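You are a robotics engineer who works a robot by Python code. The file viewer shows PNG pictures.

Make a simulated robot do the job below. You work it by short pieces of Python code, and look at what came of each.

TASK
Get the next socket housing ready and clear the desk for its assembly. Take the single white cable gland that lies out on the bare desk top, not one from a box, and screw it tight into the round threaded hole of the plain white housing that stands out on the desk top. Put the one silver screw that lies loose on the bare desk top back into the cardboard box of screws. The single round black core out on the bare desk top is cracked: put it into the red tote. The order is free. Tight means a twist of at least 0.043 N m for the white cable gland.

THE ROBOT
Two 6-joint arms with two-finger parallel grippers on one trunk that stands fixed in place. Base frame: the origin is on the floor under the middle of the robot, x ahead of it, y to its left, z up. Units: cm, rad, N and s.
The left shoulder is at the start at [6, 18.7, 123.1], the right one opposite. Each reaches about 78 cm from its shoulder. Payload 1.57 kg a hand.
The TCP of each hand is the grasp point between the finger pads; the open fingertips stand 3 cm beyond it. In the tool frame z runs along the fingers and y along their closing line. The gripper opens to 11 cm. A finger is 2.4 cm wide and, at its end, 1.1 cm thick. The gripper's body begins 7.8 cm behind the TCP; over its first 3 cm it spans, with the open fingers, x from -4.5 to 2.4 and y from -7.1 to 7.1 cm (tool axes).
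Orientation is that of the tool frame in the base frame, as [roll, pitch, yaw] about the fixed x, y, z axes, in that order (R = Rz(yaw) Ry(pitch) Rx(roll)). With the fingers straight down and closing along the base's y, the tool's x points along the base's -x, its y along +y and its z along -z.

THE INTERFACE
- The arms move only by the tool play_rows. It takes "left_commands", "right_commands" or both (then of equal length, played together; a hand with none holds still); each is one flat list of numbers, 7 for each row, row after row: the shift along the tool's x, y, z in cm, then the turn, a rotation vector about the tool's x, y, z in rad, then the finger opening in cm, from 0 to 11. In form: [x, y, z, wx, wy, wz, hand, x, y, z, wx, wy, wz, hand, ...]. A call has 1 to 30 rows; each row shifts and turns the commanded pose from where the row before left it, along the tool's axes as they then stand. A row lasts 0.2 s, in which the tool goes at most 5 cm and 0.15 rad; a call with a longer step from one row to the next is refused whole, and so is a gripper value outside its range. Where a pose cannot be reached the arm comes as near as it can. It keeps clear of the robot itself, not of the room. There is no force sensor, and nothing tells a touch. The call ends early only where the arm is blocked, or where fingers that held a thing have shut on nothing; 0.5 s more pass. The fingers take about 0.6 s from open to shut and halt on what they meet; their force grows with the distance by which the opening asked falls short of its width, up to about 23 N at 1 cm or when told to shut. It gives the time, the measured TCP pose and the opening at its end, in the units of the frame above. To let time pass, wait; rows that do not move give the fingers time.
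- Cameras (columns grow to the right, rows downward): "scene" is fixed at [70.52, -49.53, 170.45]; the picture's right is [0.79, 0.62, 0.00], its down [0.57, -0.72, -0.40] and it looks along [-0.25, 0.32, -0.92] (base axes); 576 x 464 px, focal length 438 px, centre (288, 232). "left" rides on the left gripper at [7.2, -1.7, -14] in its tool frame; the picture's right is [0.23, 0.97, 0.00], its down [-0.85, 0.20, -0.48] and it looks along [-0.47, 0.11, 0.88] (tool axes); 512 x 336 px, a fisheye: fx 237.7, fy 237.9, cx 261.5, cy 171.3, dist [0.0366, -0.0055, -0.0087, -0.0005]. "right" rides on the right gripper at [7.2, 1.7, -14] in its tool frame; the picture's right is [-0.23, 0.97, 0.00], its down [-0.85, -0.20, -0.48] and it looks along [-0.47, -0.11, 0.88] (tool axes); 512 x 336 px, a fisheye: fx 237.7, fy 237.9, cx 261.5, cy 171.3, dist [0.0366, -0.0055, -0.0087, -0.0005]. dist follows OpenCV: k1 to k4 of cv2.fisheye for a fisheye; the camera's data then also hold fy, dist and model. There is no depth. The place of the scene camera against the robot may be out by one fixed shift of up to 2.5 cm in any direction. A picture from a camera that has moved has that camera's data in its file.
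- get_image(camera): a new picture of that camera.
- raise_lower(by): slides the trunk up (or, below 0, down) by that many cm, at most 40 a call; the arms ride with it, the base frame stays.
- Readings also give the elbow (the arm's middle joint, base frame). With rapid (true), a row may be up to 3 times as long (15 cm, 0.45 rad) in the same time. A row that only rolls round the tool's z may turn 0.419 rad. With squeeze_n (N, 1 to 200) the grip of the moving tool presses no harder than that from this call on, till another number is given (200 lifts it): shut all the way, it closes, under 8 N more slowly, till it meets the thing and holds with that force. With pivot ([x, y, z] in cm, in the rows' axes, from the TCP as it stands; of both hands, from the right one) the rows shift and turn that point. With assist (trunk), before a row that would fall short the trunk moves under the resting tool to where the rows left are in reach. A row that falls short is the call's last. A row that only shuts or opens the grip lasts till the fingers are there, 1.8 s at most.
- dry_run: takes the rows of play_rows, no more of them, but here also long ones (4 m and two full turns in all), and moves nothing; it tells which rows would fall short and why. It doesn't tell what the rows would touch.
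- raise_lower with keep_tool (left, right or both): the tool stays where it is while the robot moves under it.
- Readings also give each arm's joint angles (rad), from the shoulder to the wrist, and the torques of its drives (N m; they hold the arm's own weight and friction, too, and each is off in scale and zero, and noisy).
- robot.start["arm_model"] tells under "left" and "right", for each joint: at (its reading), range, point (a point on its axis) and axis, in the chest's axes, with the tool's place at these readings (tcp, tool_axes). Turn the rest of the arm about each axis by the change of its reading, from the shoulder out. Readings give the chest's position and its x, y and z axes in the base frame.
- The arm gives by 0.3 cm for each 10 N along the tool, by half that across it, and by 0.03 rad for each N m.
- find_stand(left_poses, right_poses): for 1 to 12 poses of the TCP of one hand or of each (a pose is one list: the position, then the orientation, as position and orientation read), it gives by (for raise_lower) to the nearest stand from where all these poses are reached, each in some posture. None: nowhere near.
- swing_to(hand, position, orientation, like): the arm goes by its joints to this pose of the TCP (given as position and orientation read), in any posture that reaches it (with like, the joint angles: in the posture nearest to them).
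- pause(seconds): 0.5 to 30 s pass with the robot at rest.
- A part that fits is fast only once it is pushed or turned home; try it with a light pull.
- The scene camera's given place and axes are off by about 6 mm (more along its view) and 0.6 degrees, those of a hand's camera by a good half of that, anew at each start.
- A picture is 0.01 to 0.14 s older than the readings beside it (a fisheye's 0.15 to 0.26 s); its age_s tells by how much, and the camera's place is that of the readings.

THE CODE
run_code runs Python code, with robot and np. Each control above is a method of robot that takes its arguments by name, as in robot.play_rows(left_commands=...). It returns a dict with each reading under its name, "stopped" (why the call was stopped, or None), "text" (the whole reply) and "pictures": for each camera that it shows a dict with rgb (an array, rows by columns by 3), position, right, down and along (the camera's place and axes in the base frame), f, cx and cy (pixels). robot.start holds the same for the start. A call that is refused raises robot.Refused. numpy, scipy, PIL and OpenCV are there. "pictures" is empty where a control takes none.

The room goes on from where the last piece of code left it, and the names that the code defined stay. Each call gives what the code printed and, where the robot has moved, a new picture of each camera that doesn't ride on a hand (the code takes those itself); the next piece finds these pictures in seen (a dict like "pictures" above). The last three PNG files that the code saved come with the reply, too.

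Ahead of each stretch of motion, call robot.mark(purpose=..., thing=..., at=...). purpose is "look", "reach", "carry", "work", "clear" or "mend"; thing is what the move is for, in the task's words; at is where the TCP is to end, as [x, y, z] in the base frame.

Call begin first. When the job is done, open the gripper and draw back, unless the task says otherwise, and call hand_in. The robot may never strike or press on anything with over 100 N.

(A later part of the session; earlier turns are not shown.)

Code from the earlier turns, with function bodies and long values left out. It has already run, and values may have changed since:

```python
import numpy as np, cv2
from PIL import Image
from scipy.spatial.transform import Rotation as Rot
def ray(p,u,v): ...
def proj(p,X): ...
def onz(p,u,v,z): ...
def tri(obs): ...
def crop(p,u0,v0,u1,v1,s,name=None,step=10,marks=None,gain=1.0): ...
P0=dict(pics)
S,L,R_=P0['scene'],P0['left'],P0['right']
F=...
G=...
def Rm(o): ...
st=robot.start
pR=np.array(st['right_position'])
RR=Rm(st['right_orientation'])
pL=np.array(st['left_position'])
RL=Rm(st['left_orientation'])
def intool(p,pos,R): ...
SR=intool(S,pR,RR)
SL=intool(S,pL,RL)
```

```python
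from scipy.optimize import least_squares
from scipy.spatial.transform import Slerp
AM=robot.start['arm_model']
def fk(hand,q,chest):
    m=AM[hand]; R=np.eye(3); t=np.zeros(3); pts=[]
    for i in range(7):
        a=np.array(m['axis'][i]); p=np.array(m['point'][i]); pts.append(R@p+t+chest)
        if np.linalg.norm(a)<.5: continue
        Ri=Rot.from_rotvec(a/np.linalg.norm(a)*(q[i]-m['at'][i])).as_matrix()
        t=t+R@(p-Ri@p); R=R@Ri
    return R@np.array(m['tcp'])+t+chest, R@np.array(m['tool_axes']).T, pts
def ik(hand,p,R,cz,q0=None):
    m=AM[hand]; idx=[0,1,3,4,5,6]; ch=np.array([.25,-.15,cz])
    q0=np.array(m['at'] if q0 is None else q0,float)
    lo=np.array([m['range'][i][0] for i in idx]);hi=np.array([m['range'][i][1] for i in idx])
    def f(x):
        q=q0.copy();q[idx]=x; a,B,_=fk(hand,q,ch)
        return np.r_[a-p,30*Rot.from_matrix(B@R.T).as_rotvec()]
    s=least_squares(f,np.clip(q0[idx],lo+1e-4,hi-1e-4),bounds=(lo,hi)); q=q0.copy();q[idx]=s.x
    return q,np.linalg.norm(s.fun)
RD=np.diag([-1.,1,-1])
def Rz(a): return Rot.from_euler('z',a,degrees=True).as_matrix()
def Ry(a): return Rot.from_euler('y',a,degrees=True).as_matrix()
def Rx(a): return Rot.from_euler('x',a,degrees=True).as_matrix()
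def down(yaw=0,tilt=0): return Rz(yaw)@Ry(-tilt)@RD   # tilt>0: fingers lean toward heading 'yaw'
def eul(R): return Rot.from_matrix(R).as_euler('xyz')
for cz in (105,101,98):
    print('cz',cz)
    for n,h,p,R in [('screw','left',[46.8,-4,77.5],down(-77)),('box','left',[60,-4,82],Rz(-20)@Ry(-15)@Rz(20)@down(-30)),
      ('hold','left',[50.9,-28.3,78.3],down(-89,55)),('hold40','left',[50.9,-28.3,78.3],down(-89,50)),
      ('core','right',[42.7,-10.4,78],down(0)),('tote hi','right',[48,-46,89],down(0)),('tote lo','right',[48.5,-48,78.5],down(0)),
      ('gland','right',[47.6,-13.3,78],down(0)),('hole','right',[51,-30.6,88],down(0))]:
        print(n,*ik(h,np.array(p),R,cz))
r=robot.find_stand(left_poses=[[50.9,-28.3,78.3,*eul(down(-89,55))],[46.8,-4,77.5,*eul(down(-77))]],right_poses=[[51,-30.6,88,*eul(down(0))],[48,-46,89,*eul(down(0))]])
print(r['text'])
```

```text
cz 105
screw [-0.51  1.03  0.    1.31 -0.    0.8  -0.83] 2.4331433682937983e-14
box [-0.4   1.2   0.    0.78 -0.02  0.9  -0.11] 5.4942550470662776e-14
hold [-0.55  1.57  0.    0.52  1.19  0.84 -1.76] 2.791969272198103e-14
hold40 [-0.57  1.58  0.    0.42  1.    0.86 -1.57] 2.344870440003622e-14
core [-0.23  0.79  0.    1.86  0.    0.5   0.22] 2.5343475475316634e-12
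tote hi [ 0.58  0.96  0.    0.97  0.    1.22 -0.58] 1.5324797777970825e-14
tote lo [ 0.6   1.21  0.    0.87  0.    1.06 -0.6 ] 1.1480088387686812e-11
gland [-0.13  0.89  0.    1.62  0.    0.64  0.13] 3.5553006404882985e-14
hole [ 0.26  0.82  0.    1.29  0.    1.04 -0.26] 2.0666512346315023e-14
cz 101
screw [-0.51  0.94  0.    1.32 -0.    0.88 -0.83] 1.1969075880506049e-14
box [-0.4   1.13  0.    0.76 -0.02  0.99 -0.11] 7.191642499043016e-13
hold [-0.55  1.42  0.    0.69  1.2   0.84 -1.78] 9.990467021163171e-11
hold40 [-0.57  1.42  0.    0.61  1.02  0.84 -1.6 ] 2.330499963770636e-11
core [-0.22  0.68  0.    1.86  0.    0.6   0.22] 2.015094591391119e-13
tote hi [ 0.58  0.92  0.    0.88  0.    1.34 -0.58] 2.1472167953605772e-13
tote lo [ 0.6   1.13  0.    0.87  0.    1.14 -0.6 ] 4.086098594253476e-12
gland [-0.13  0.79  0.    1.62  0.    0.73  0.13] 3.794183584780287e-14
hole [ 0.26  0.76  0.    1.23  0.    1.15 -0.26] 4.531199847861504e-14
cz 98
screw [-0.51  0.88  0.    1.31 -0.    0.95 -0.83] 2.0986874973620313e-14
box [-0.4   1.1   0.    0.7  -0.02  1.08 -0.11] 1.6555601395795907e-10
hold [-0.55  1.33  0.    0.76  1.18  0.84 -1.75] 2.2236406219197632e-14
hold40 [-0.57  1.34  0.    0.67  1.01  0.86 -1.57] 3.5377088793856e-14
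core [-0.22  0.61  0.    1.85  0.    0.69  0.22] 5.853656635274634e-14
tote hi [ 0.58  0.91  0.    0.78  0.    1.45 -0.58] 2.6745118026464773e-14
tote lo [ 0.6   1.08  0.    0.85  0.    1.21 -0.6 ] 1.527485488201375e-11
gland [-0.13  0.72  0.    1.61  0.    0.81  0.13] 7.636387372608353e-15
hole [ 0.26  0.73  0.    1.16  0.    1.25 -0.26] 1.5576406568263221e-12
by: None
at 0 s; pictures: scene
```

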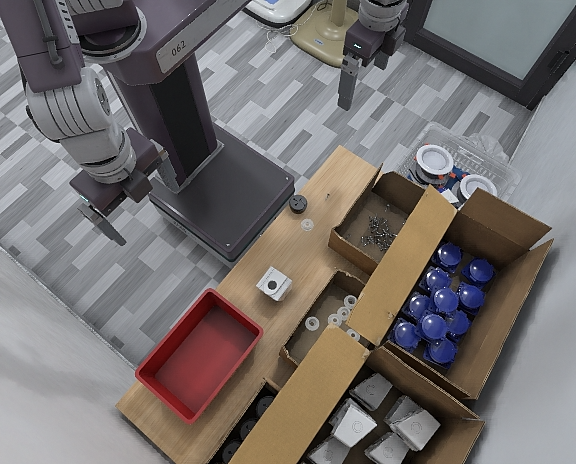

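```python
def fs(h,p,R):
    r=robot.find_stand(**{h+'_poses':[[*map(float,p),*map(float,eul(R))]]}); return r.get('by')
for n,h,p,R in [('screw','left',[46.8,-4,77.5],down(-77)),('box','left',[60,-4,82],Rz(-20)@Ry(-15)@Rz(20)@down(-30)),
      ('hold','left',[50.9,-28.3,78.3],down(-89,55)),('hold40','left',[50.9,-28.3,78.3],down(-89,50)),('hold30','left',[50.9,-28.3,78.3],down(-89,60)),('hold20','left',[50.9,-28.3,78.3],down(-89,70)),
      ('hold y80','left',[50.9,-28.3,78.3],down(-80,55)),('hold y70','left',[50.9,-28.3,78.3],down(-70,55)),('hold -27','left',[50.9,-27,78.3],down(-89,55)),
      ('core','right',[42.7,-10.4,78],down(0)),('tote hi','right',[48,-46,89],down(0)),('tote lo','right',[48.5,-48,78.5],down(0)),
      ('gland','right',[47.6,-13.3,78],down(0)),('hole','right',[51,-30.6,88],down(0))]:
    print(n,fs(h,p,R))
```

```text
screw -20.0
box None
hold None
hold40 None
hold30 None
hold20 -30.0
hold y80 -30.0
hold y70 -30.0
hold -27 None
core 0.0
tote hi -10.0
tote lo None
gland -10.0
hole -10.0
at 0 s; pictures: scene
```

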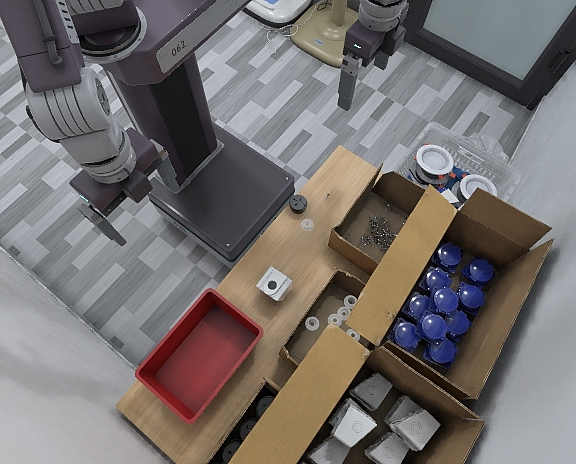

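```python
CMD={'left':[pL.copy(),RL.copy(),11.],'right':[pR.copy(),RR.copy(),11.]}
LAST=robot.start
def meas(h,r=None):
    r=r or LAST
    return np.array(r[h+'_position'],float),Rm(r[h+'_orientation']),r[h+'_finger_gap']
def torows(p,R,poses):
    rows=[]
    for p1,R1,g in poses:
        rows.append([*(R.T@(p1-p)),*Rot.from_matrix(R.T@R1).as_rotvec(),float(np.clip(g,0,11))]); p,R=p1,R1
    return rows
def flat(rows): return [float(x) for r in rows for x in r]
for dx in (9,10,11,11.5,12):
    rows=torows(pL,RL,[(pL+[dx,0,-8],RL,11)])
    r=robot.dry_run(left_commands=flat(rows))
    w=pL+[dx,0,-8+24.3]-np.array([6.1,18.7,123.1])
    print(dx,np.linalg.norm(w),r['text'])
for dx in (12.5,13):
    rows=torows(pL,RL,[(pL+[dx,0,-8],RL,11)])
    r=robot.dry_run(left_commands=flat(rows))
    w=pL+[dx,0,-8+24.3]-np.array([6.1,18.7,123.1])
    print(dx,np.linalg.norm(w),r['text'])
print(r.keys())
```

```text
9 50.605188469167864 every row is in reach
10 51.570001939111854 every row is in reach
11 52.536131376415604 every row is in reach
11.5 53.01966710570711 every row is in reach
12 53.50350549263104 every row is in reach
12.5 53.98763839991522 every row is in reach
13 54.47205797470846 left hand would fall short: row 1 (row 1: the arm is stretched; short by 0.4 cm and 0.0 rad; no clear posture reaches the last pose from here; it does with the tool turned by [0.0, -0.262, 0.0] rad about the base axes; with assist the robot looks for a place from which the rows are in reach)
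dict_keys(['stopped', 'text', 'left hand would fall short', 'pictures'])
at 0 s; pictures: scene
```

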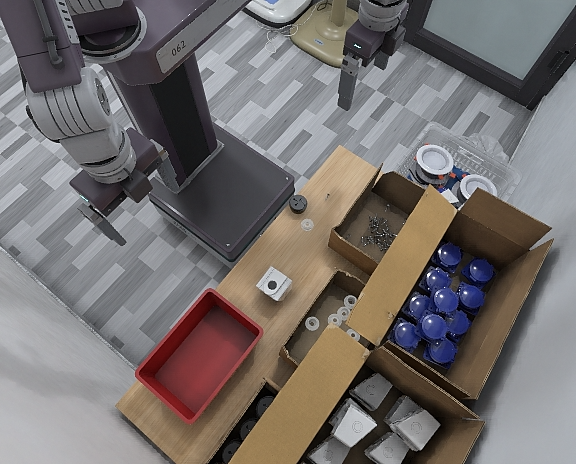

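```python
SH=[]
def snap(cams=('left','right','scene')):
    out={}
    for c in cams:
        acc=[]
        for i in range(4):
            r=robot.get_image(camera=c); p=r['pictures'][c]; acc.append(p['rgb'].astype(float))
        p=dict(p); p['rgb']=np.clip(np.mean(acc[1:],0)+.5,0,255).astype(np.uint8); out[c]=p
    out['state']=LAST; SH.append(out); return out
def show(p,name,s=2,gain=1.):
    im=Image.fromarray(np.clip(p['rgb']*float(gain),0,255).astype(np.uint8)); im.resize((im.width*s,im.height*s),Image.LANCZOS).save(name)
P0['state']=robot.start
robot.mark(purpose='reach',thing='silver screw',at=[46.8,-4.0,77.6])
LAST=robot.raise_lower(by=-21)
print(LAST['text'])
P1=snap()
show(P1['left'],'a.png');show(P1['right'],'b.png')
```

```text
time: 3.2
left_position: [45.83, 5.25, 86.55]
left_orientation: [3.139, -0.002, -3.141]
left_finger_gap: 11.0
left_joint angles: [-0.325, 0.641, 0.0, 1.562, 0.0, 0.939, 0.325]
left_joint torques: [0.43, -11.51, -0.12, -4.54, 0.03, 0.05, -0.06]
left_elbow: [24.74, 12.5, 123.3]
right_position: [32.89, -38.48, 87.01]
right_orientation: [3.139, -0.001, 3.14]
right_finger_gap: 11.01
right_joint angles: [0.635, 0.377, 0.0, 2.009, 0.0, 0.757, -0.635]
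right_joint torques: [0.21, -7.84, 0.45, -3.3, -0.04, -0.11, -0.05]
right_elbow: [17.02, -26.87, 127.02]
trunk travel left (down, up): [-54.9, 44.1]
chest position: [0.15, 0.01, 102.05]
chest axes: [[1.0, 0.0, -0.0012], [0.0, 1.0, 0.001], [0.0012, -0.001, 1.0]]
at 3 s; pictures: scene, a.png, b.png
```

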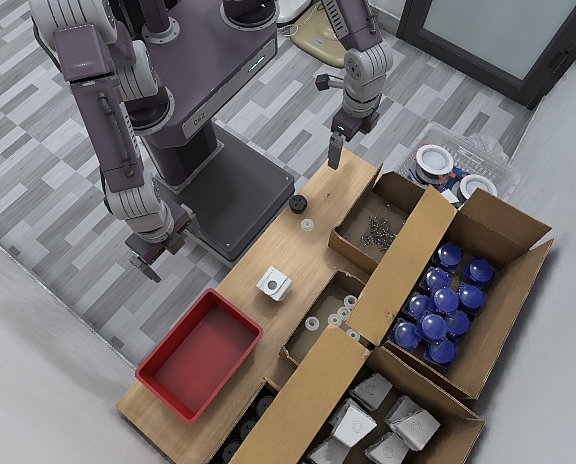

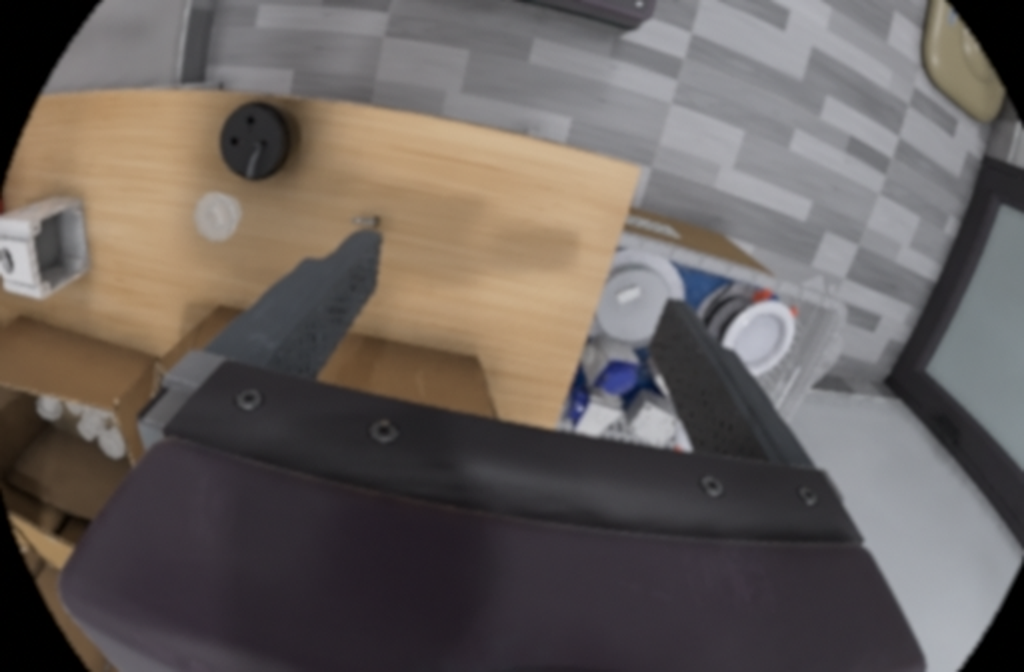

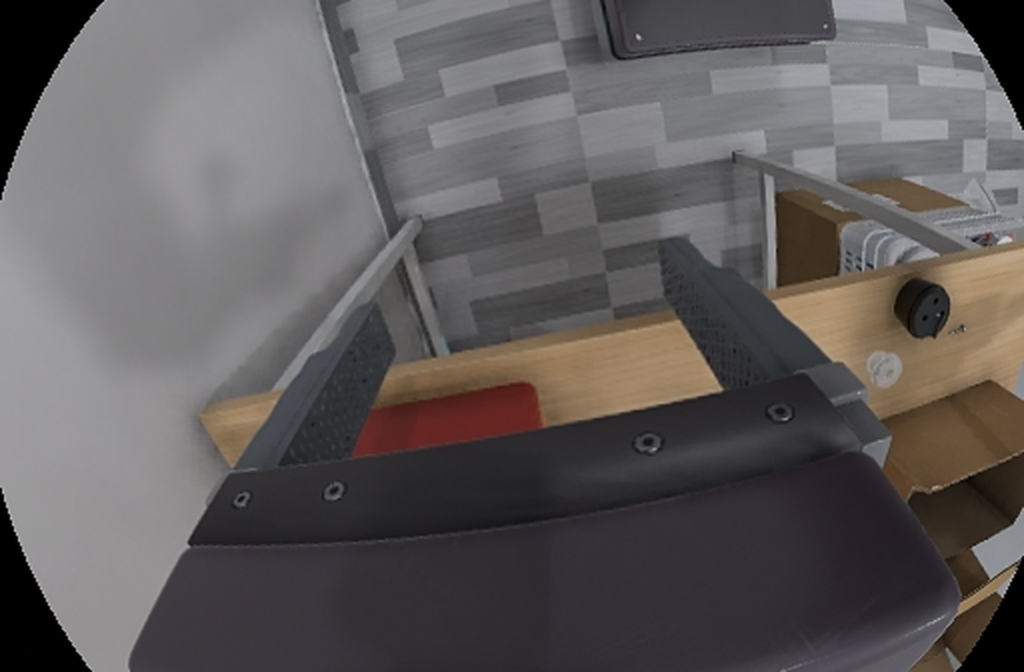

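```python
crop(P1['left'],0,40,210,160,6,'a.png',gain=1.2)
crop(P1['right'],420,130,500,205,12,'b.png',gain=1.2)
p,R,g=meas('left')
crop(P1['scene'],300,50,400,175,8,'c.png',marks=[proj(P1['scene'],p+R@np.array(v)) for v in [[7.2,-1.7,-14],[0,0,0],[0,-5.5,3],[0,0,-14],[10,-1.7,-17]]])
```

```text
at 3 s; pictures: a.png, b.png, c.png
```

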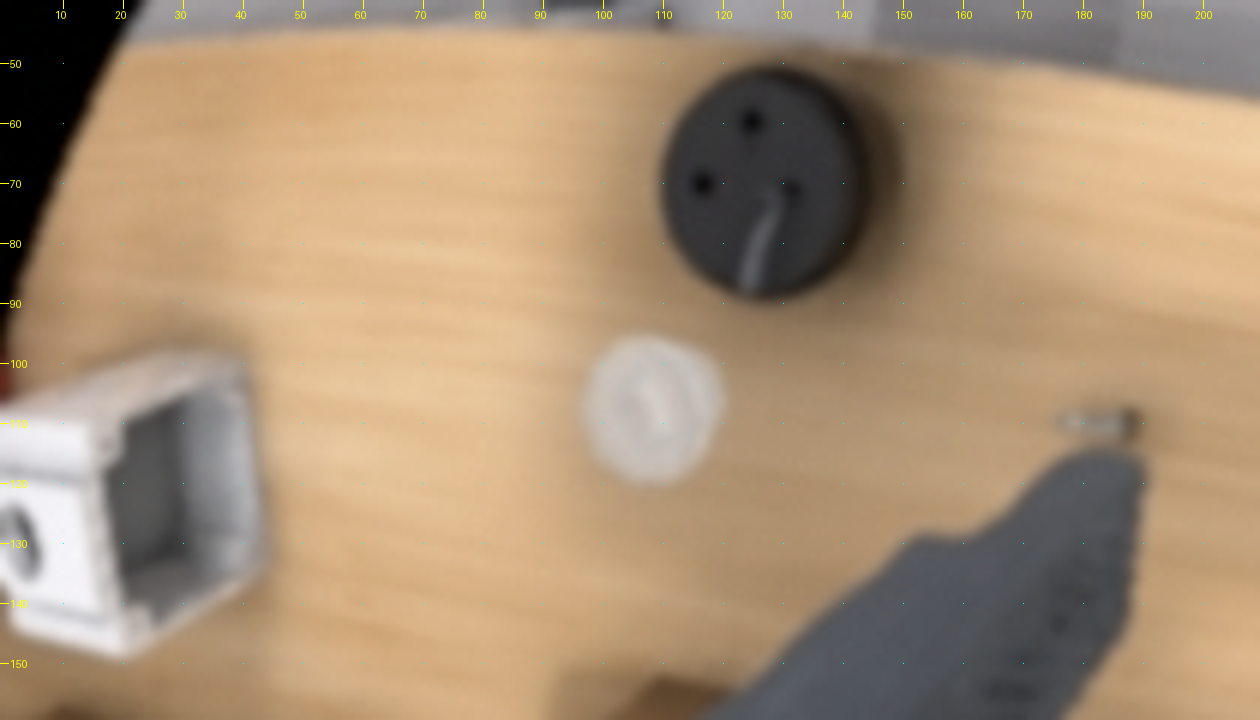

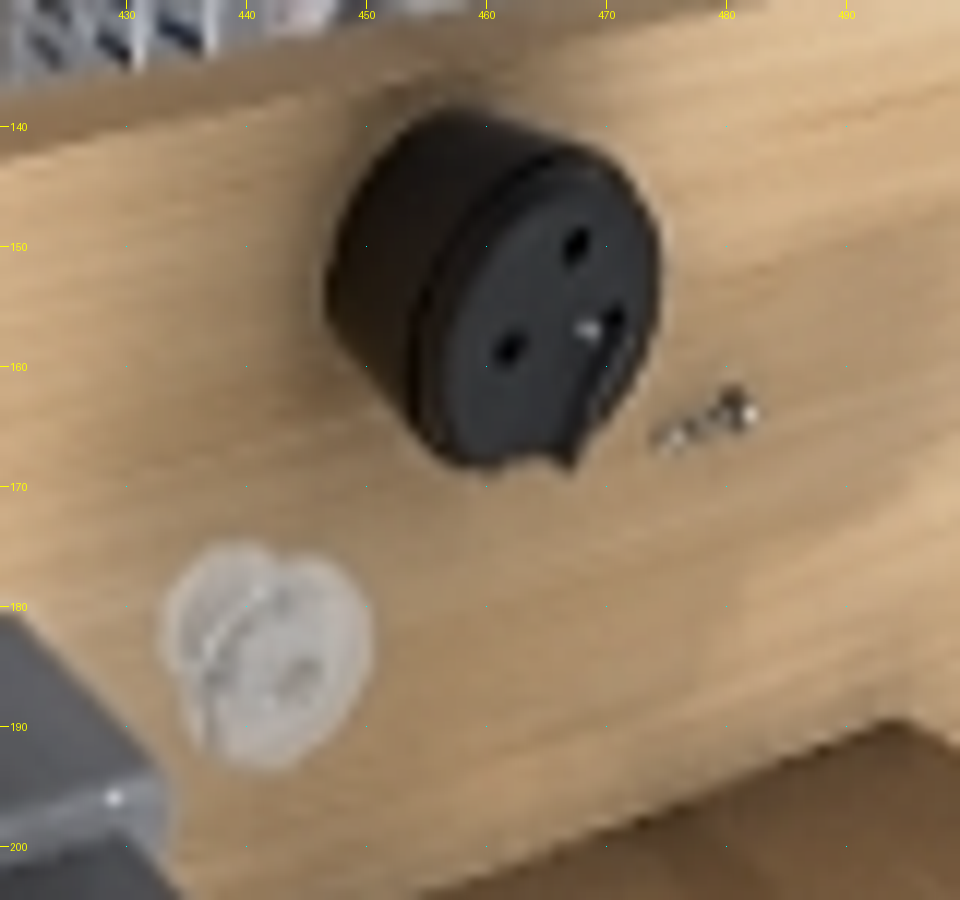

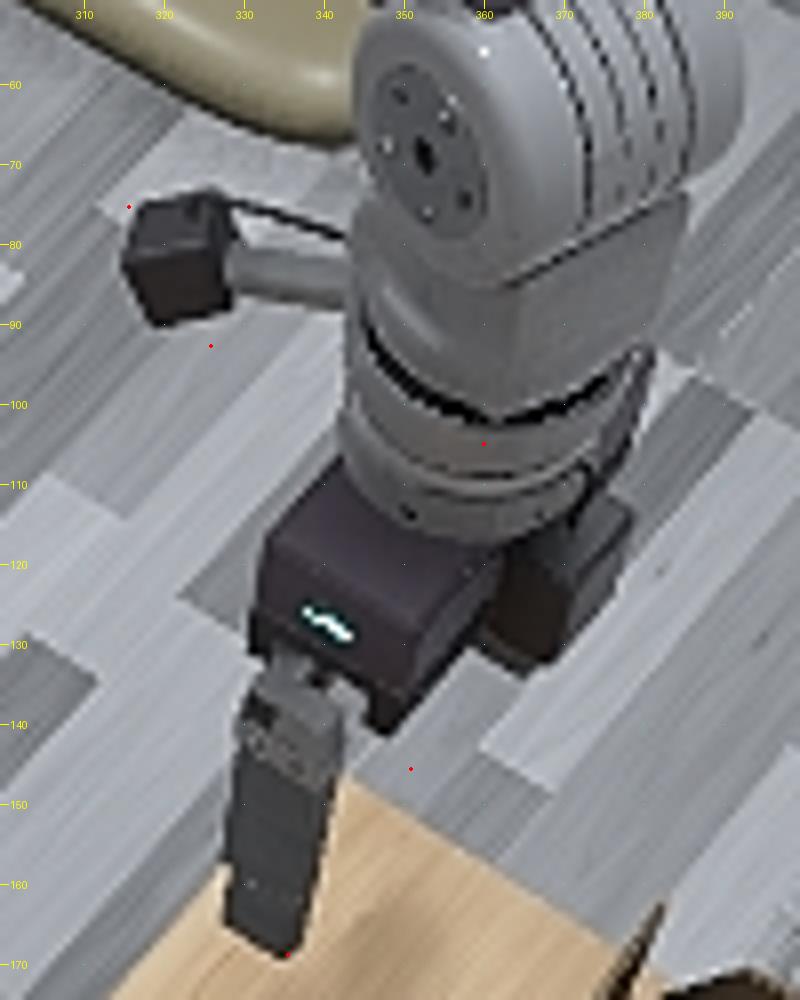

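```python
L1,R1=P1['left'],P1['right']
print('head',tri([(L,217.8,84.5),(R_,420.3,122.7),(L1,187.7,110),(R1,481,163.6)]))
print('tip',tri([(L,211,84.5),(R_,414.7,124.3),(L1,176,109.6),(R1,474.3,166)]))
print('hole a',tri([(L,183.6,53.3),(R_,400.8,109.7),(L1,124.7,59.6),(R1,467.6,149.9)]))
print('hole b',tri([(L,177.8,58.5),(R_,397.6,115),(L1,116.7,70.2),(R1,462,158.4)]))
print('corner',tri([(L,294.5,69.5),(R_,460.5,92.5),(L1,320,83)]))
print('gland top',tri([(L,166.8,81.5),(R_,387.3,135.8),(L1,106,107.5),(R1,444,186)]))
for z in (74.5,74.7,74.9): print(z,onz(L1,189.5,110,z),onz(L1,176,109.6,z))
```

```text
head (array([46.75, -3.2 , 74.72]), [0.13, 0.06, 0.15, 0.07])
tip (array([47.05, -4.65, 74.41]), [0.08, 0.05, 0.11, 0.09])
hole a (array([ 41.7 , -10.3 ,  77.21]), [0.14, 0.17, 0.15, 0.08])
hole b (array([ 42.84, -11.23,  77.23]), [0.18, 0.15, 0.14, 0.14])
corner (array([40.58, 10.6 , 74.34]), [0.05, 0.19, 0.19])
gland top (array([ 47.66, -13.24,  76.22]), [0.12, 0.09, 0.18, 0.11])
74.5 [46.7 -2.9 74.5] [46.94 -4.53 74.5 ]
74.7 [46.64 -2.85 74.7 ] [46.88 -4.47 74.7 ]
74.9 [46.58 -2.8  74.9 ] [46.82 -4.4  74.9 ]
at 3 s; pictures: none, as the robot has not moved
```

```python
from scipy.interpolate import PchipInterpolator
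for h in CMD: CMD[h][0]=CMD[h][0]+[0,0,-21]
def plan(h,wps,v=3.5,w=0.13,nmin=2,ramp=2,start=None):
    p,R,g=start or CMD[h]
    P=[np.array(p,float)];Rs=[R];Gs=[g]
    for a in wps:
        P.append(P[-1] if a[0] is None else np.array(a[0],float));Rs.append(Rs[-1] if a[1] is None else a[1]);Gs.append(Gs[-1] if a[2] is None else a[2])
    d=[max(np.linalg.norm(P[i+1]-P[i])/v,Rot.from_matrix(Rs[i].T@Rs[i+1]).magnitude()/w,1e-3) for i in range(len(P)-1)]
    s=np.r_[0,np.cumsum(d)]
    fp=PchipInterpolator(s,np.array(P));fr=Slerp(s,Rot.from_matrix(np.array(Rs)));fg=lambda x:np.interp(x,s,Gs)
    u=np.linspace(0,s[-1],400); pp=fp(u); rr=fr(u)
    c=np.r_[0,np.cumsum(np.maximum(np.maximum(np.linalg.norm(np.diff(pp,axis=0),axis=1)/v,(rr[:-1].inv()*rr[1:]).magnitude()/w),1e-9))]
    n=nmin
    while True:
        wt=np.array([min(1,(i+1)/(ramp+1),(n-i)/(ramp+1)) for i in range(n)])
        if wt.sum()>=c[-1]: break
        n+=1
    uu=np.clip(np.interp(np.cumsum(wt)/wt.sum()*c[-1],c,u),0,s[-1])
    return [(fp(x),fr(x).as_matrix(),float(fg(x))) for x in uu]
def play(left=None,right=None,dry=False,quiet=False,**kw):
    global LAST
    pl={k:list(v) for k,v in (('left',left),('right',right)) if v}
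    n=max(len(v) for v in pl.values())
    for k in pl: pl[k]+= [pl[k][-1]]*(n-len(pl[k]))
    assert n<=30,n
    args={k+'_commands':flat(torows(CMD[k][0],CMD[k][1],v)) for k,v in pl.items()}
    t=robot.dry_run(**args)['text']
    if dry or 'every row is in reach' not in t:
        print(n,'rows; dry:',t)
        if not dry: raise RuntimeError('dry run failed')
        return
    LAST=robot.play_rows(**args,**kw)
    for k,v in pl.items():
        CMD[k]=[np.array(v[-1][0]),v[-1][1],v[-1][2]]
        p,R,g=meas(k)
        if not quiet: print(k,n,'rows t',LAST['time'],'pos',p,'err',p-CMD[k][0],'rot err(mrad)',1000*Rot.from_matrix(R@CMD[k][1].T).as_rotvec(),'gap',g,'\n   q',LAST[k+'_joint angles'],'tau',LAST[k+'_joint torques'])
    if LAST['stopped']:
        print('STOPPED',LAST['stopped']); raise RuntimeError(LAST['text'])
    return LAST
robot.mark(purpose='reach',thing='silver screw',at=[46.87,-3.7,77.5])
play(left=plan('left',[([46.87,-3.7,80.3],down(-79),2.5)]))
P2=snap()
show(P2['left'],'a.png');crop(P2['left'],200,100,320,200,9,'b.png',gain=1.3);crop(P2['right'],420,120,512,220,10,'c.png',gain=1.2)
```

```text
left 13 rows t 6.6 pos [46.73 -3.64 80.33] err [-0.14  0.06  0.03] rot err(mrad) [-2.08  0.2  -1.78] gap 2.48 
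   q [-0.501, 0.892, 0.0, 1.335, 0.003, 0.913, -0.881] tau [0.11, -13.94, -0.11, -3.75, 0.05, 0.05, -0.11]
at 7 s; pictures: scene, a.png, b.png, c.png
```

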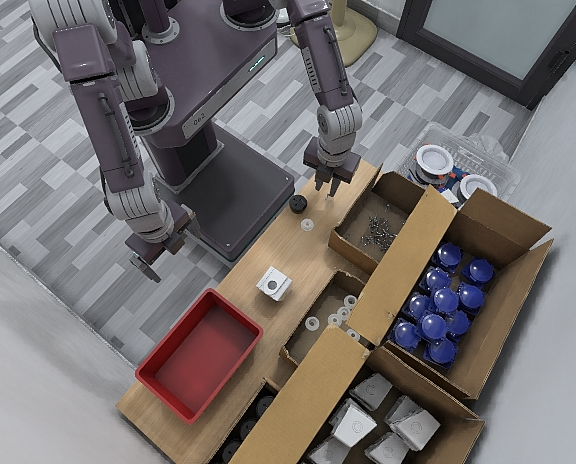

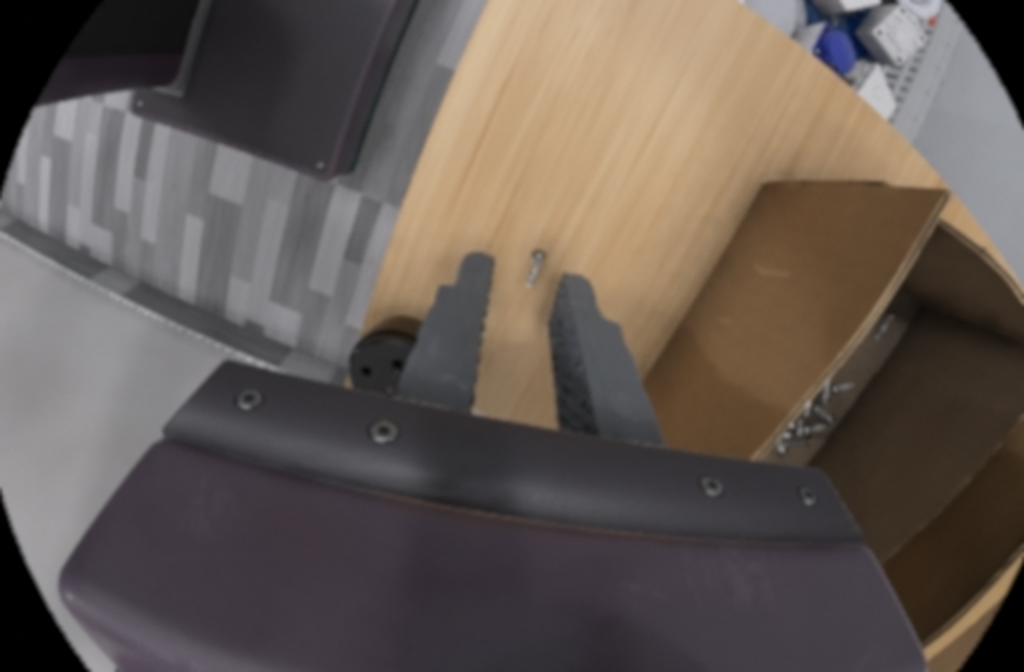

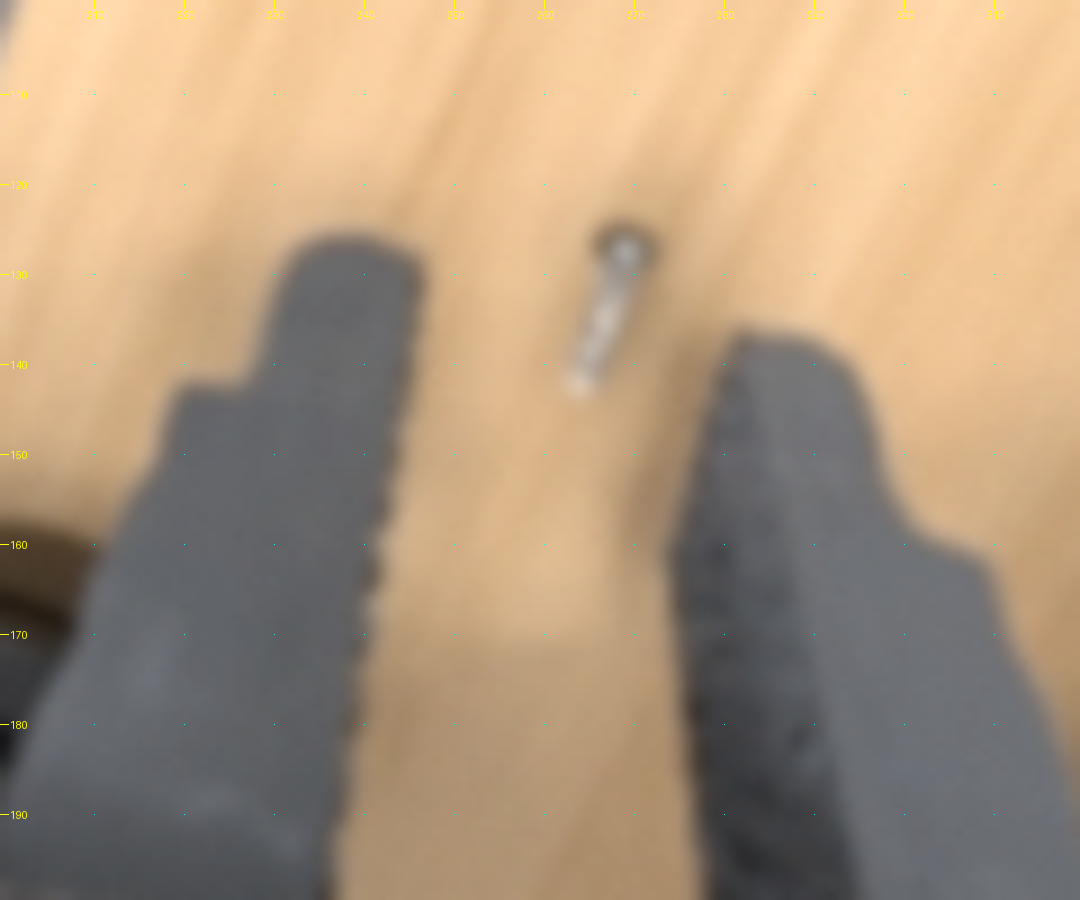

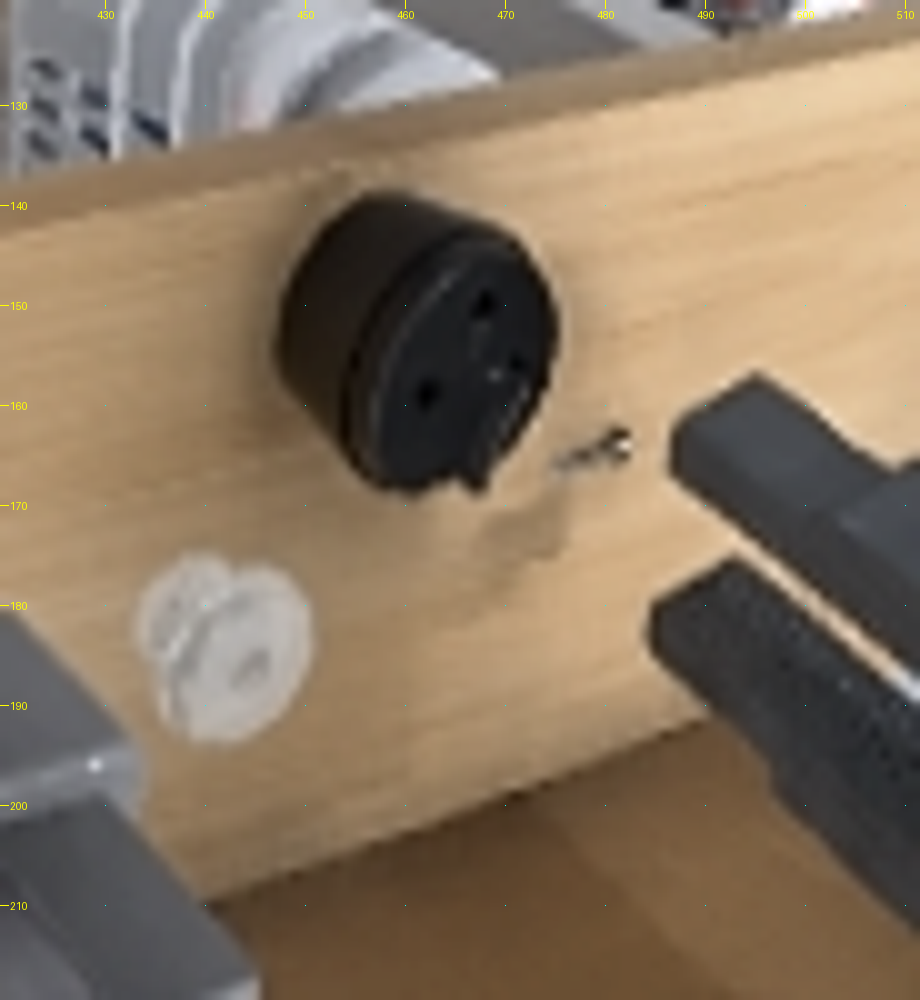

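```python
L2=P2['left'];R2=P2['right']
p,R,g=meas('left')
for sgn in (-1,1):
  for x in (-1.2,1.2):
    print(sgn,x,proj(L2,p+R@[x,sgn*g/2,3]),proj(R2,p+R@[x,sgn*g/2,3]))
print('head',tri([(L,217.8,84.5),(R_,420.3,122.7),(L1,187.7,110),(R1,481,163.6),(L2,268.9,126.7)]))
print('head L only',tri([(L1,187.7,110),(L2,268.9,126.7)]))
print('tip',tri([(L,211,84.5),(R_,414.7,124.3),(L1,176,109.6),(R1,474.3,166),(L2,263.6,143.3)]))
print('tip L only',tri([(L1,176,109.6),(L2,263.6,143.3)]))
print('fingertip corner', tri([(L2,273.5,161),(R2,484.5,180.5)]), p+R@[-1.2,g/2,3], tri([(L2,281,136),(R2,493,174.8)]), p+R@[1.2,g/2,3])
def ortho(p,x0,x1,y0,y1,z,s=20):
    xs=np.arange(x0,x1,1/s);ys=np.arange(y0,y1,1/s)
    X,Y=np.meshgrid(xs,ys,indexing='ij');Pn=np.c_[X.ravel(),Y.ravel(),np.full(X.size,z)]
    uv=proj(p,Pn).astype(np.float32)
    return cv2.remap(p['rgb'],uv[:,0].reshape(X.shape),uv[:,1].reshape(X.shape),cv2.INTER_CUBIC)
ims=[ortho(q,39,56,-8,12,74.35,20) for q in (L,L1,L2,R_)]
Image.fromarray(np.vstack([np.hstack(ims[:2]),np.hstack(ims[2:])])).save('a.png')
crop(L1,170,100,350,190,7,'b.png',gain=1.5)
```

```text
-1 -1.2 [242.99 159.87] [485.6  167.55]
-1 1.2 [249.26 132.04] [494.54 162.29]
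1 -1.2 [273.13 166.25] [484.19 179.85]
1 1.2 [280.98 139.15] [493.04 174.52]
head (array([46.85, -3.01, 74.49]), [0.37, 0.04, 0.15, 0.11, 0.48])
head L only (array([47.29, -3.37, 72.47]), [0.27, 0.27])
tip (array([47.12, -4.53, 74.25]), [0.23, 0.04, 0.12, 0.11, 0.3])
tip L only (array([47.56, -5.07, 72.31]), [0.15, 0.15])
fingertip corner (array([48.22, -4.3 , 77.2 ]), [0.2, 0.2]) [48.17 -4.59 77.33] (array([47.74, -2.08, 77.22]), [0.11, 0.11]) [47.72 -2.23 77.33]
at 7 s; pictures: a.png, b.png
```

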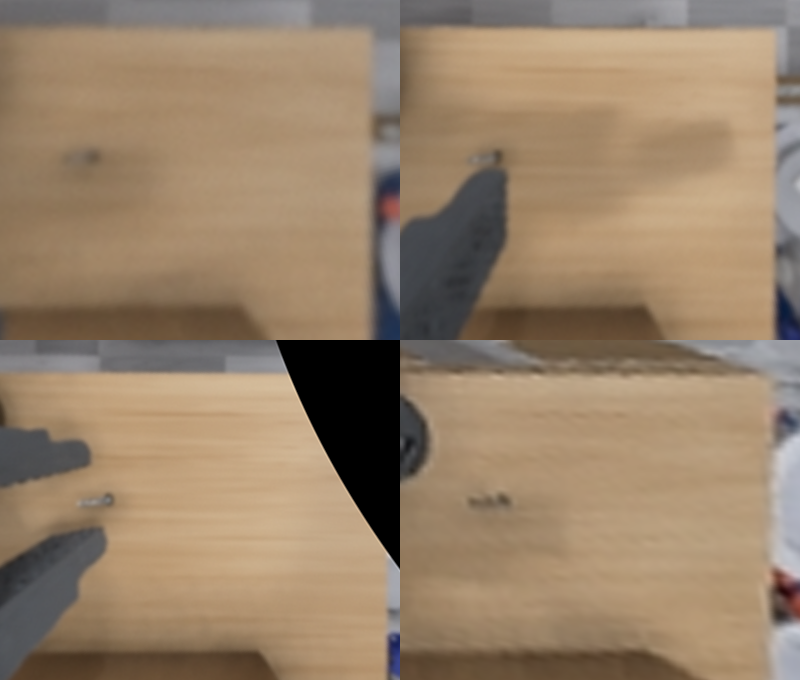

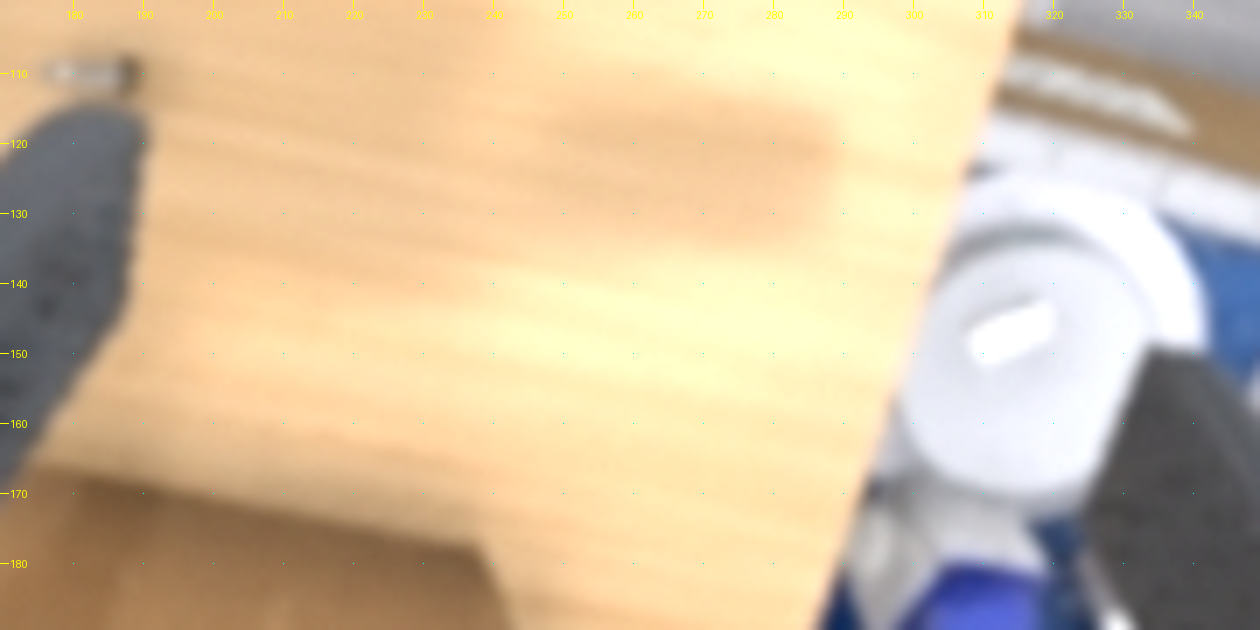

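```python
OBS={ # name: list of (shot,cam,u,v)
'head':[(P0,'left',217.8,84.5),(P0,'right',420.3,122.7),(P1,'left',187.7,110),(P1,'right',481.2,163.8),(P2,'left',268.9,126.7),(P0,'scene',328,194.3)],
'tip':[(P0,'left',211,84.5),(P0,'right',414.7,124.3),(P1,'left',176,109.6),(P1,'right',474.8,166),(P2,'left',263.6,143.3),(P0,'scene',325.3,199.7)],
'ca':[(P0,'left',183.6,53.3),(P0,'right',400.8,109.7),(P1,'left',124.7,59.6),(P1,'right',467.6,149.9),(P2,'left',183,185.3),(P0,'scene',293.6,198.7)],
'cb':[(P0,'left',177.8,58.5),(P0,'right',397.6,115),(P1,'left',116.7,70.2),(P1,'right',462,158.4),(P0,'scene',295.3,204.1)],
'cc':[(P1,'left',131.3,70.8),(P1,'right',470.7,155.8),(P2,'left',199.5,182.3),(P0,'scene',300,198.7)],
'corner':[(P0,'left',294.5,69.5),(P0,'right',460.5,92.5),(P1,'left',320,83),(P0,'scene',340.2,145)],
'boxbl':[(P0,'left',246,127),(P0,'right',440,146.5),(P1,'left',238.2,177.2),(P1,'right',494.5,189.3),(P2,'left',382,91.2)],
'boxtl':[(P0,'left',255,146),(P0,'right',470,161),(P2,'left',474,94.8),(P0,'scene',382.3,162.5)],
'hole':[(P0,'scene',271.8,284.6),(P0,'left',83.2,93),(P0,'right',319.1,174)],
}
for k in ('h1','h2','h3','h4'): OBS[k]=[(P0,c,*uv) for c,uv in zip(('scene','left','right'),F[k])]
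# finger corners: (shot,cam,hand,sx,sy,u,v)
FOBS=[(P1,'left','left',1,-1,191,116.5),(P1,'left','left',-1,-1,187.7,143.5),(P1,'left','left',1,1,333.2,148.8),(P1,'left','left',-1,1,323.8,173.5),
(P2,'left','left',1,-1,247,129),(P2,'left','left',1,1,281,136),(P2,'left','left',-1,1,273.5,161.5),
(P2,'right','left',-1,1,484.5,180.3),(P2,'right','left',1,1,493,174.8),(P2,'right','left',-1,-1,486.3,166.7),
(P0,'right','right',1,1,328.7,119.3),(P0,'right','right',-1,1,331.5,146.7),(P0,'right','right',1,-1,188,151.2),(P0,'right','right',-1,-1,197.5,175.5)]
CAL={c:np.zeros(6) for c in ('left','right','scene')}
def corr(p,d):
    B=np.array([p['right'],p['down'],p['along']]).T; U,_,Vt=np.linalg.svd(B);B=U@Vt
    B2=B@Rot.from_rotvec(d[3:]).as_matrix(); q=dict(p)
    q['position']=p['position']+B@d[:3]; q['right'],q['down'],q['along']=B2.T; return q
def C(shot,c): return corr(shot[c],CAL[c])
def BA(verbose=True):
    global PTS,FP
    names=list(OBS); X0=[tri([(s[c],u,v) for s,c,u,v in OBS[n]])[0] for n in names]
    def un(x): return {c:x[6*i:6*i+6] for i,c in enumerate(('left','right','scene'))},x[18:21],x[21:].reshape(-1,3)
    def f(x):
        cal,fp,X=un(x); r=[]
        for n,Xi in zip(names,X):
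            for s,c,u,v in OBS[n]: r+=list((proj(corr(s[c],cal[c]),Xi)-[u,v])/0.7)
        for s,c,h,sx,sy,u,v in FOBS:
            p,R,g=meas(h,s['state']); r+=list((proj(corr(s[c],cal[c]),p+R@[sx*(1.2+fp[0]),sy*(g/2+fp[1]),3+fp[2]])-[u,v])/0.8)
        for c in ('left','right'): r+=list(cal[c]/[.25,.25,.35,.005,.005,.005])
        r+=list(cal['scene']/[1.3,1.3,1.5,.01,.01,.01]); r+=list(fp/[.1,.1,.08])
        return np.array(r)
    s=least_squares(f,np.r_[np.zeros(21),np.ravel(X0)],loss='soft_l1'); cal,FP,X=un(s.x); CAL.update(cal)
    sd=np.sqrt(np.diag(np.linalg.inv(s.jac.T@s.jac)))
    PTS=dict(zip(names,X))
    if verbose:
        for c in cal: print(c,cal[c][:3],cal[c][3:]*1000)
        print('fp',FP,'rms',np.sqrt(np.mean(s.fun**2)),'max',np.abs(s.fun).max())
        for n,Xi,e in zip(names,X,sd[21:].reshape(-1,3)): print(n,Xi,'+-',e)
BA()
```

```text
left [-0.18  0.15  0.55] [-2.25  9.95  1.22]
right [-0.14  0.    0.25] [-1.05  4.88 -0.28]
scene [0.02 0.25 0.88] [-6.25  4.53  2.08]
fp [-0.07  0.05 -0.02] rms 0.6445000385941457 max 2.647160724757539
head [47.08 -2.84 74.38] +- [0.06 0.06 0.16]
tip [47.34 -4.39 74.21] +- [0.07 0.08 0.17]
ca [42.04 -9.99 76.77] +- [0.06 0.07 0.14]
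cb [ 43.24 -10.9   76.74] +- [0.08 0.09 0.16]
cc [43.23 -9.05 76.75] +- [0.07 0.08 0.15]
corner [40.89 10.92 73.98] +- [0.1  0.13 0.34]
boxbl [54.68  4.53 74.18] +- [0.14 0.08 0.22]
boxtl [54.38  6.65 84.2 ] +- [0.16 0.1  0.2 ]
hole [ 51.68 -30.44  79.72] +- [0.15 0.12 0.26]
h1 [ 48.71 -27.16  79.45] +- [0.13 0.12 0.25]
h2 [ 54.26 -26.92  79.46] +- [0.14 0.12 0.25]
h3 [ 54.5  -32.41  79.5 ] +- [0.16 0.13 0.28]
h4 [ 48.91 -32.61  79.43] +- [0.15 0.12 0.26]
at 7 s; pictures: none, as the robot has not moved
```

```python
robot.mark(purpose='reach',thing='silver screw',at=[47.2,-3.35,77.2])
play(left=plan('left',[([47.25,-3.38,77.3],down(-80),2.0)],v=1.5))
P3=snap()
crop(P3['left'],200,100,320,200,9,'b.png',gain=1.3);crop(P3['right'],450,140,512,200,16,'c.png',gain=1.3)
```

```text
left 5 rows t 8.0 pos [47.15 -3.12 77.3 ] err [-0.1   0.26  0.  ] rot err(mrad) [ 1.17  4.87 -0.32] gap 2.16 
   q [-0.489, 0.965, 0.0, 1.319, 0.003, 0.86, -0.909] tau [-0.01, -14.32, -0.15, -3.61, -0.01, -0.03, -0.08]
at 8 s; pictures: scene, b.png, c.png
```

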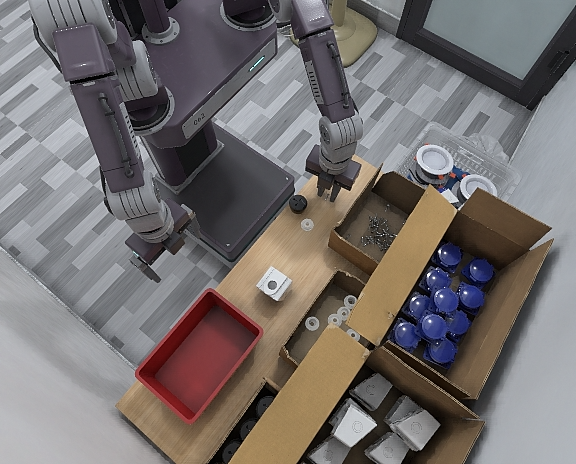

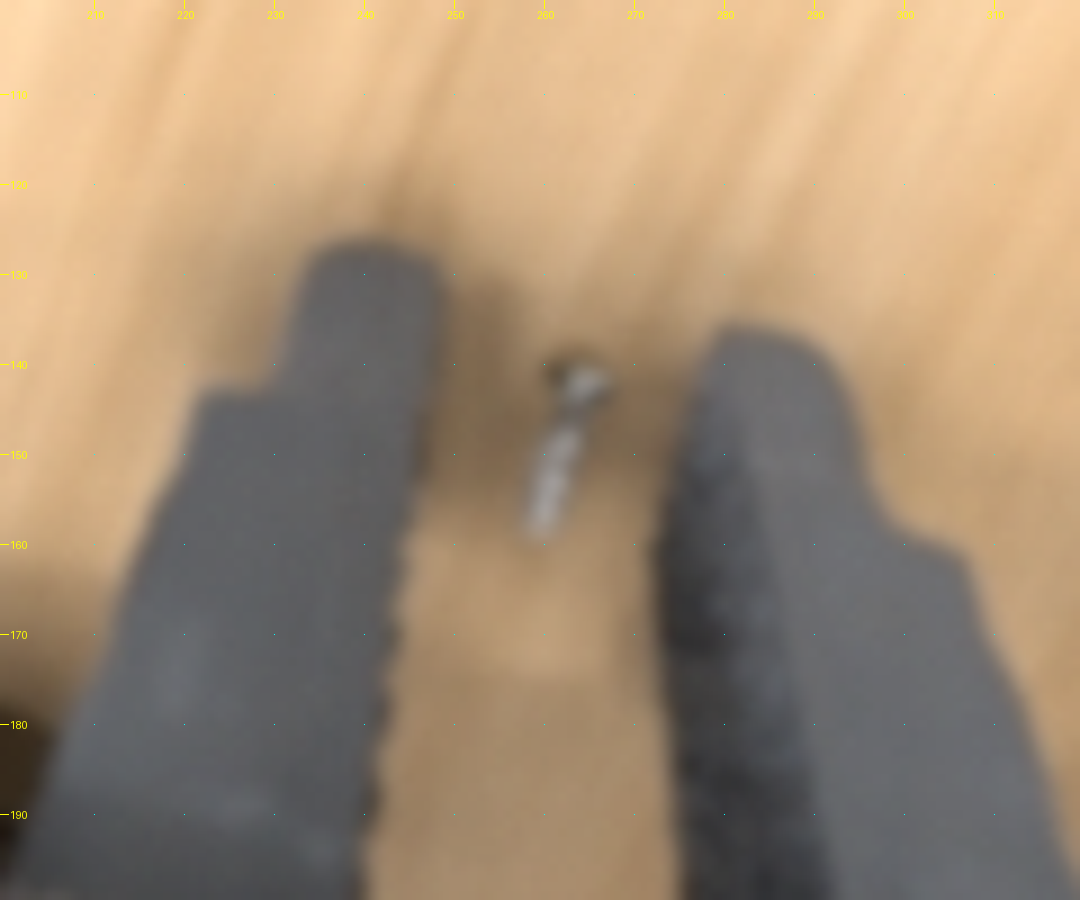

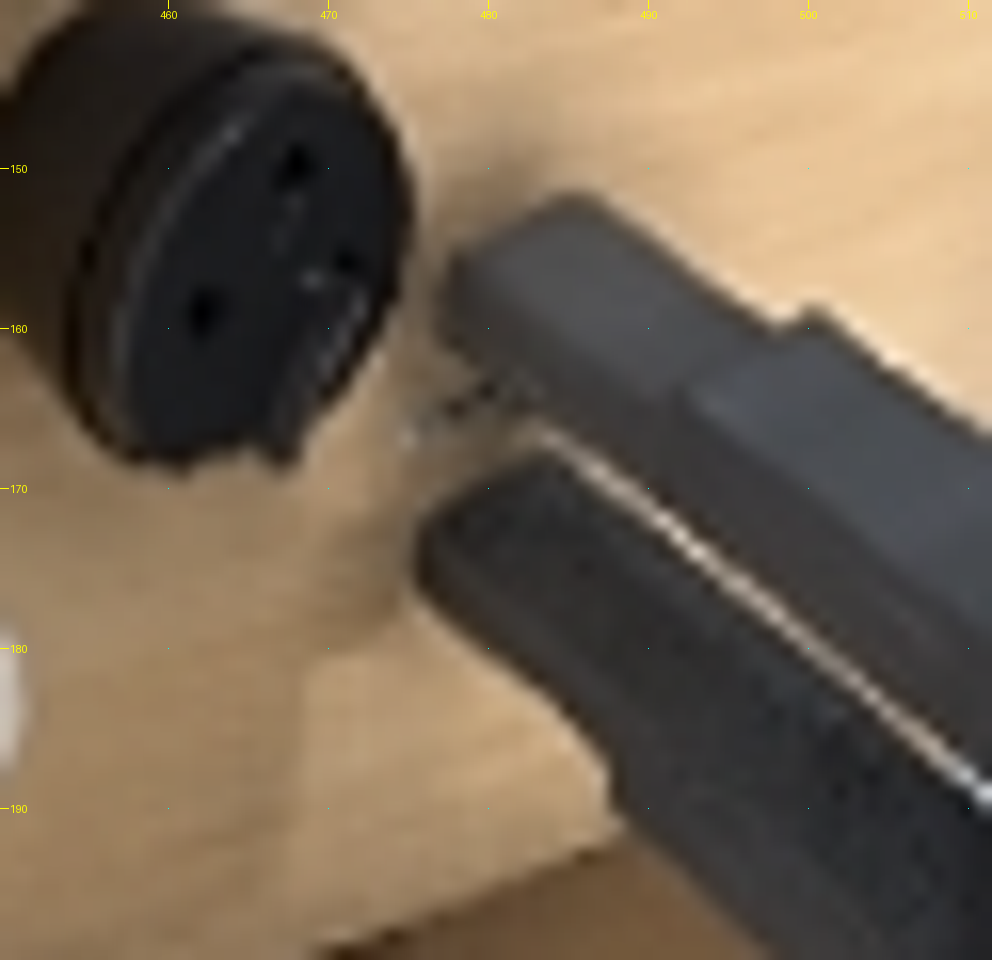

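```python
OBS['head'].append((P3,'left',263.9,141.3));OBS['tip'].append((P3,'left',259.3,159.3))
FOBS+=[(P3,'right','left',-1,1,475.6,173),(P3,'right','left',1,1,484,167.6),(P3,'left','left',1,-1,249,129.5),(P3,'left','left',1,1,279,135.6),(P3,'left','left',-1,1,271.7,161)]
BA()
p,R,g=meas('left')
for n,l,r in (('head',(263.9,141.3),(481.2,163.8)),('tip',(259.3,159.3),(474.8,166)),('c1',(271.7,161),(475.6,173)),('c2',(279,135.6),(484,167.6))):
    X,e=tri([(C(P3,'left'),*l),(C(P3,'right'),*r)]);print(n,R.T@(X-p),e)
```

```text
left [-0.16  0.08  0.6 ] [-3.54 10.35 -0.5 ]
right [-0.13 -0.01  0.28] [-1.59  4.48 -1.01]
scene [0.11 0.3  0.81] [-6.37  4.    1.17]
fp [-0.08  0.05 -0.02] rms 0.743407980153508 max 2.8152655109296836
head [47.13 -2.82 74.29] +- [0.05 0.05 0.16]
tip [47.4  -4.39 74.15] +- [0.06 0.06 0.15]
ca [42.06 -9.98 76.69] +- [0.06 0.07 0.13]
cb [ 43.26 -10.89  76.66] +- [0.07 0.08 0.15]
cc [43.25 -9.04 76.67] +- [0.07 0.08 0.15]
corner [40.89 10.94 73.89] +- [0.1  0.13 0.33]
boxbl [54.71  4.57 74.09] +- [0.13 0.08 0.22]
boxtl [54.41  6.71 84.09] +- [0.16 0.11 0.2 ]
hole [ 51.76 -30.44  79.62] +- [0.14 0.12 0.25]
h1 [ 48.77 -27.16  79.35] +- [0.13 0.12 0.25]
h2 [ 54.33 -26.92  79.36] +- [0.14 0.12 0.25]
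h3 [ 54.58 -32.42  79.4 ] +- [0.16 0.13 0.27]
h4 [ 48.99 -32.62  79.33] +- [0.14 0.12 0.26]
head [0.29 0.07 3.  ] [0.02, 0.02]
tip [-1.29  0.05  3.17] [0.08, 0.08]
c1 [-1.19  1.15  2.85] [0.12, 0.12]
c2 [1.04 1.05 2.81] [0.01, 0.01]
at 8 s; pictures: none, as the robot has not moved
```

```python
def grip(h,g,n=1,**kw): return play(**{h:[(CMD[h][0],CMD[h][1],g)]*n},**kw)
c=CMD['left'];t=c[0]+[0.04,-0.15,-0.27]
play(left=[(t,c[1],2.0),(t,c[1],2.0),(t,c[1],0)],squeeze_n=12)
P4=snap()
crop(P4['left'],200,100,320,200,9,'b.png',gain=1.5);crop(P4['right'],450,140,512,200,16,'c.png',gain=1.3)
```

```text
left 3 rows t 9.9 pos [47.14 -3.46 77.05] err [-0.15  0.07  0.02] rot err(mrad) [-2.59  3.19  0.67] gap 0.59 
   q [-0.49, 0.974, 0.0, 1.314, 0.005, 0.853, -0.909] tau [0.04, -14.11, 0.03, -4.08, 0.07, 0.0, -0.06]
at 10 s; pictures: scene, b.png, c.png
```

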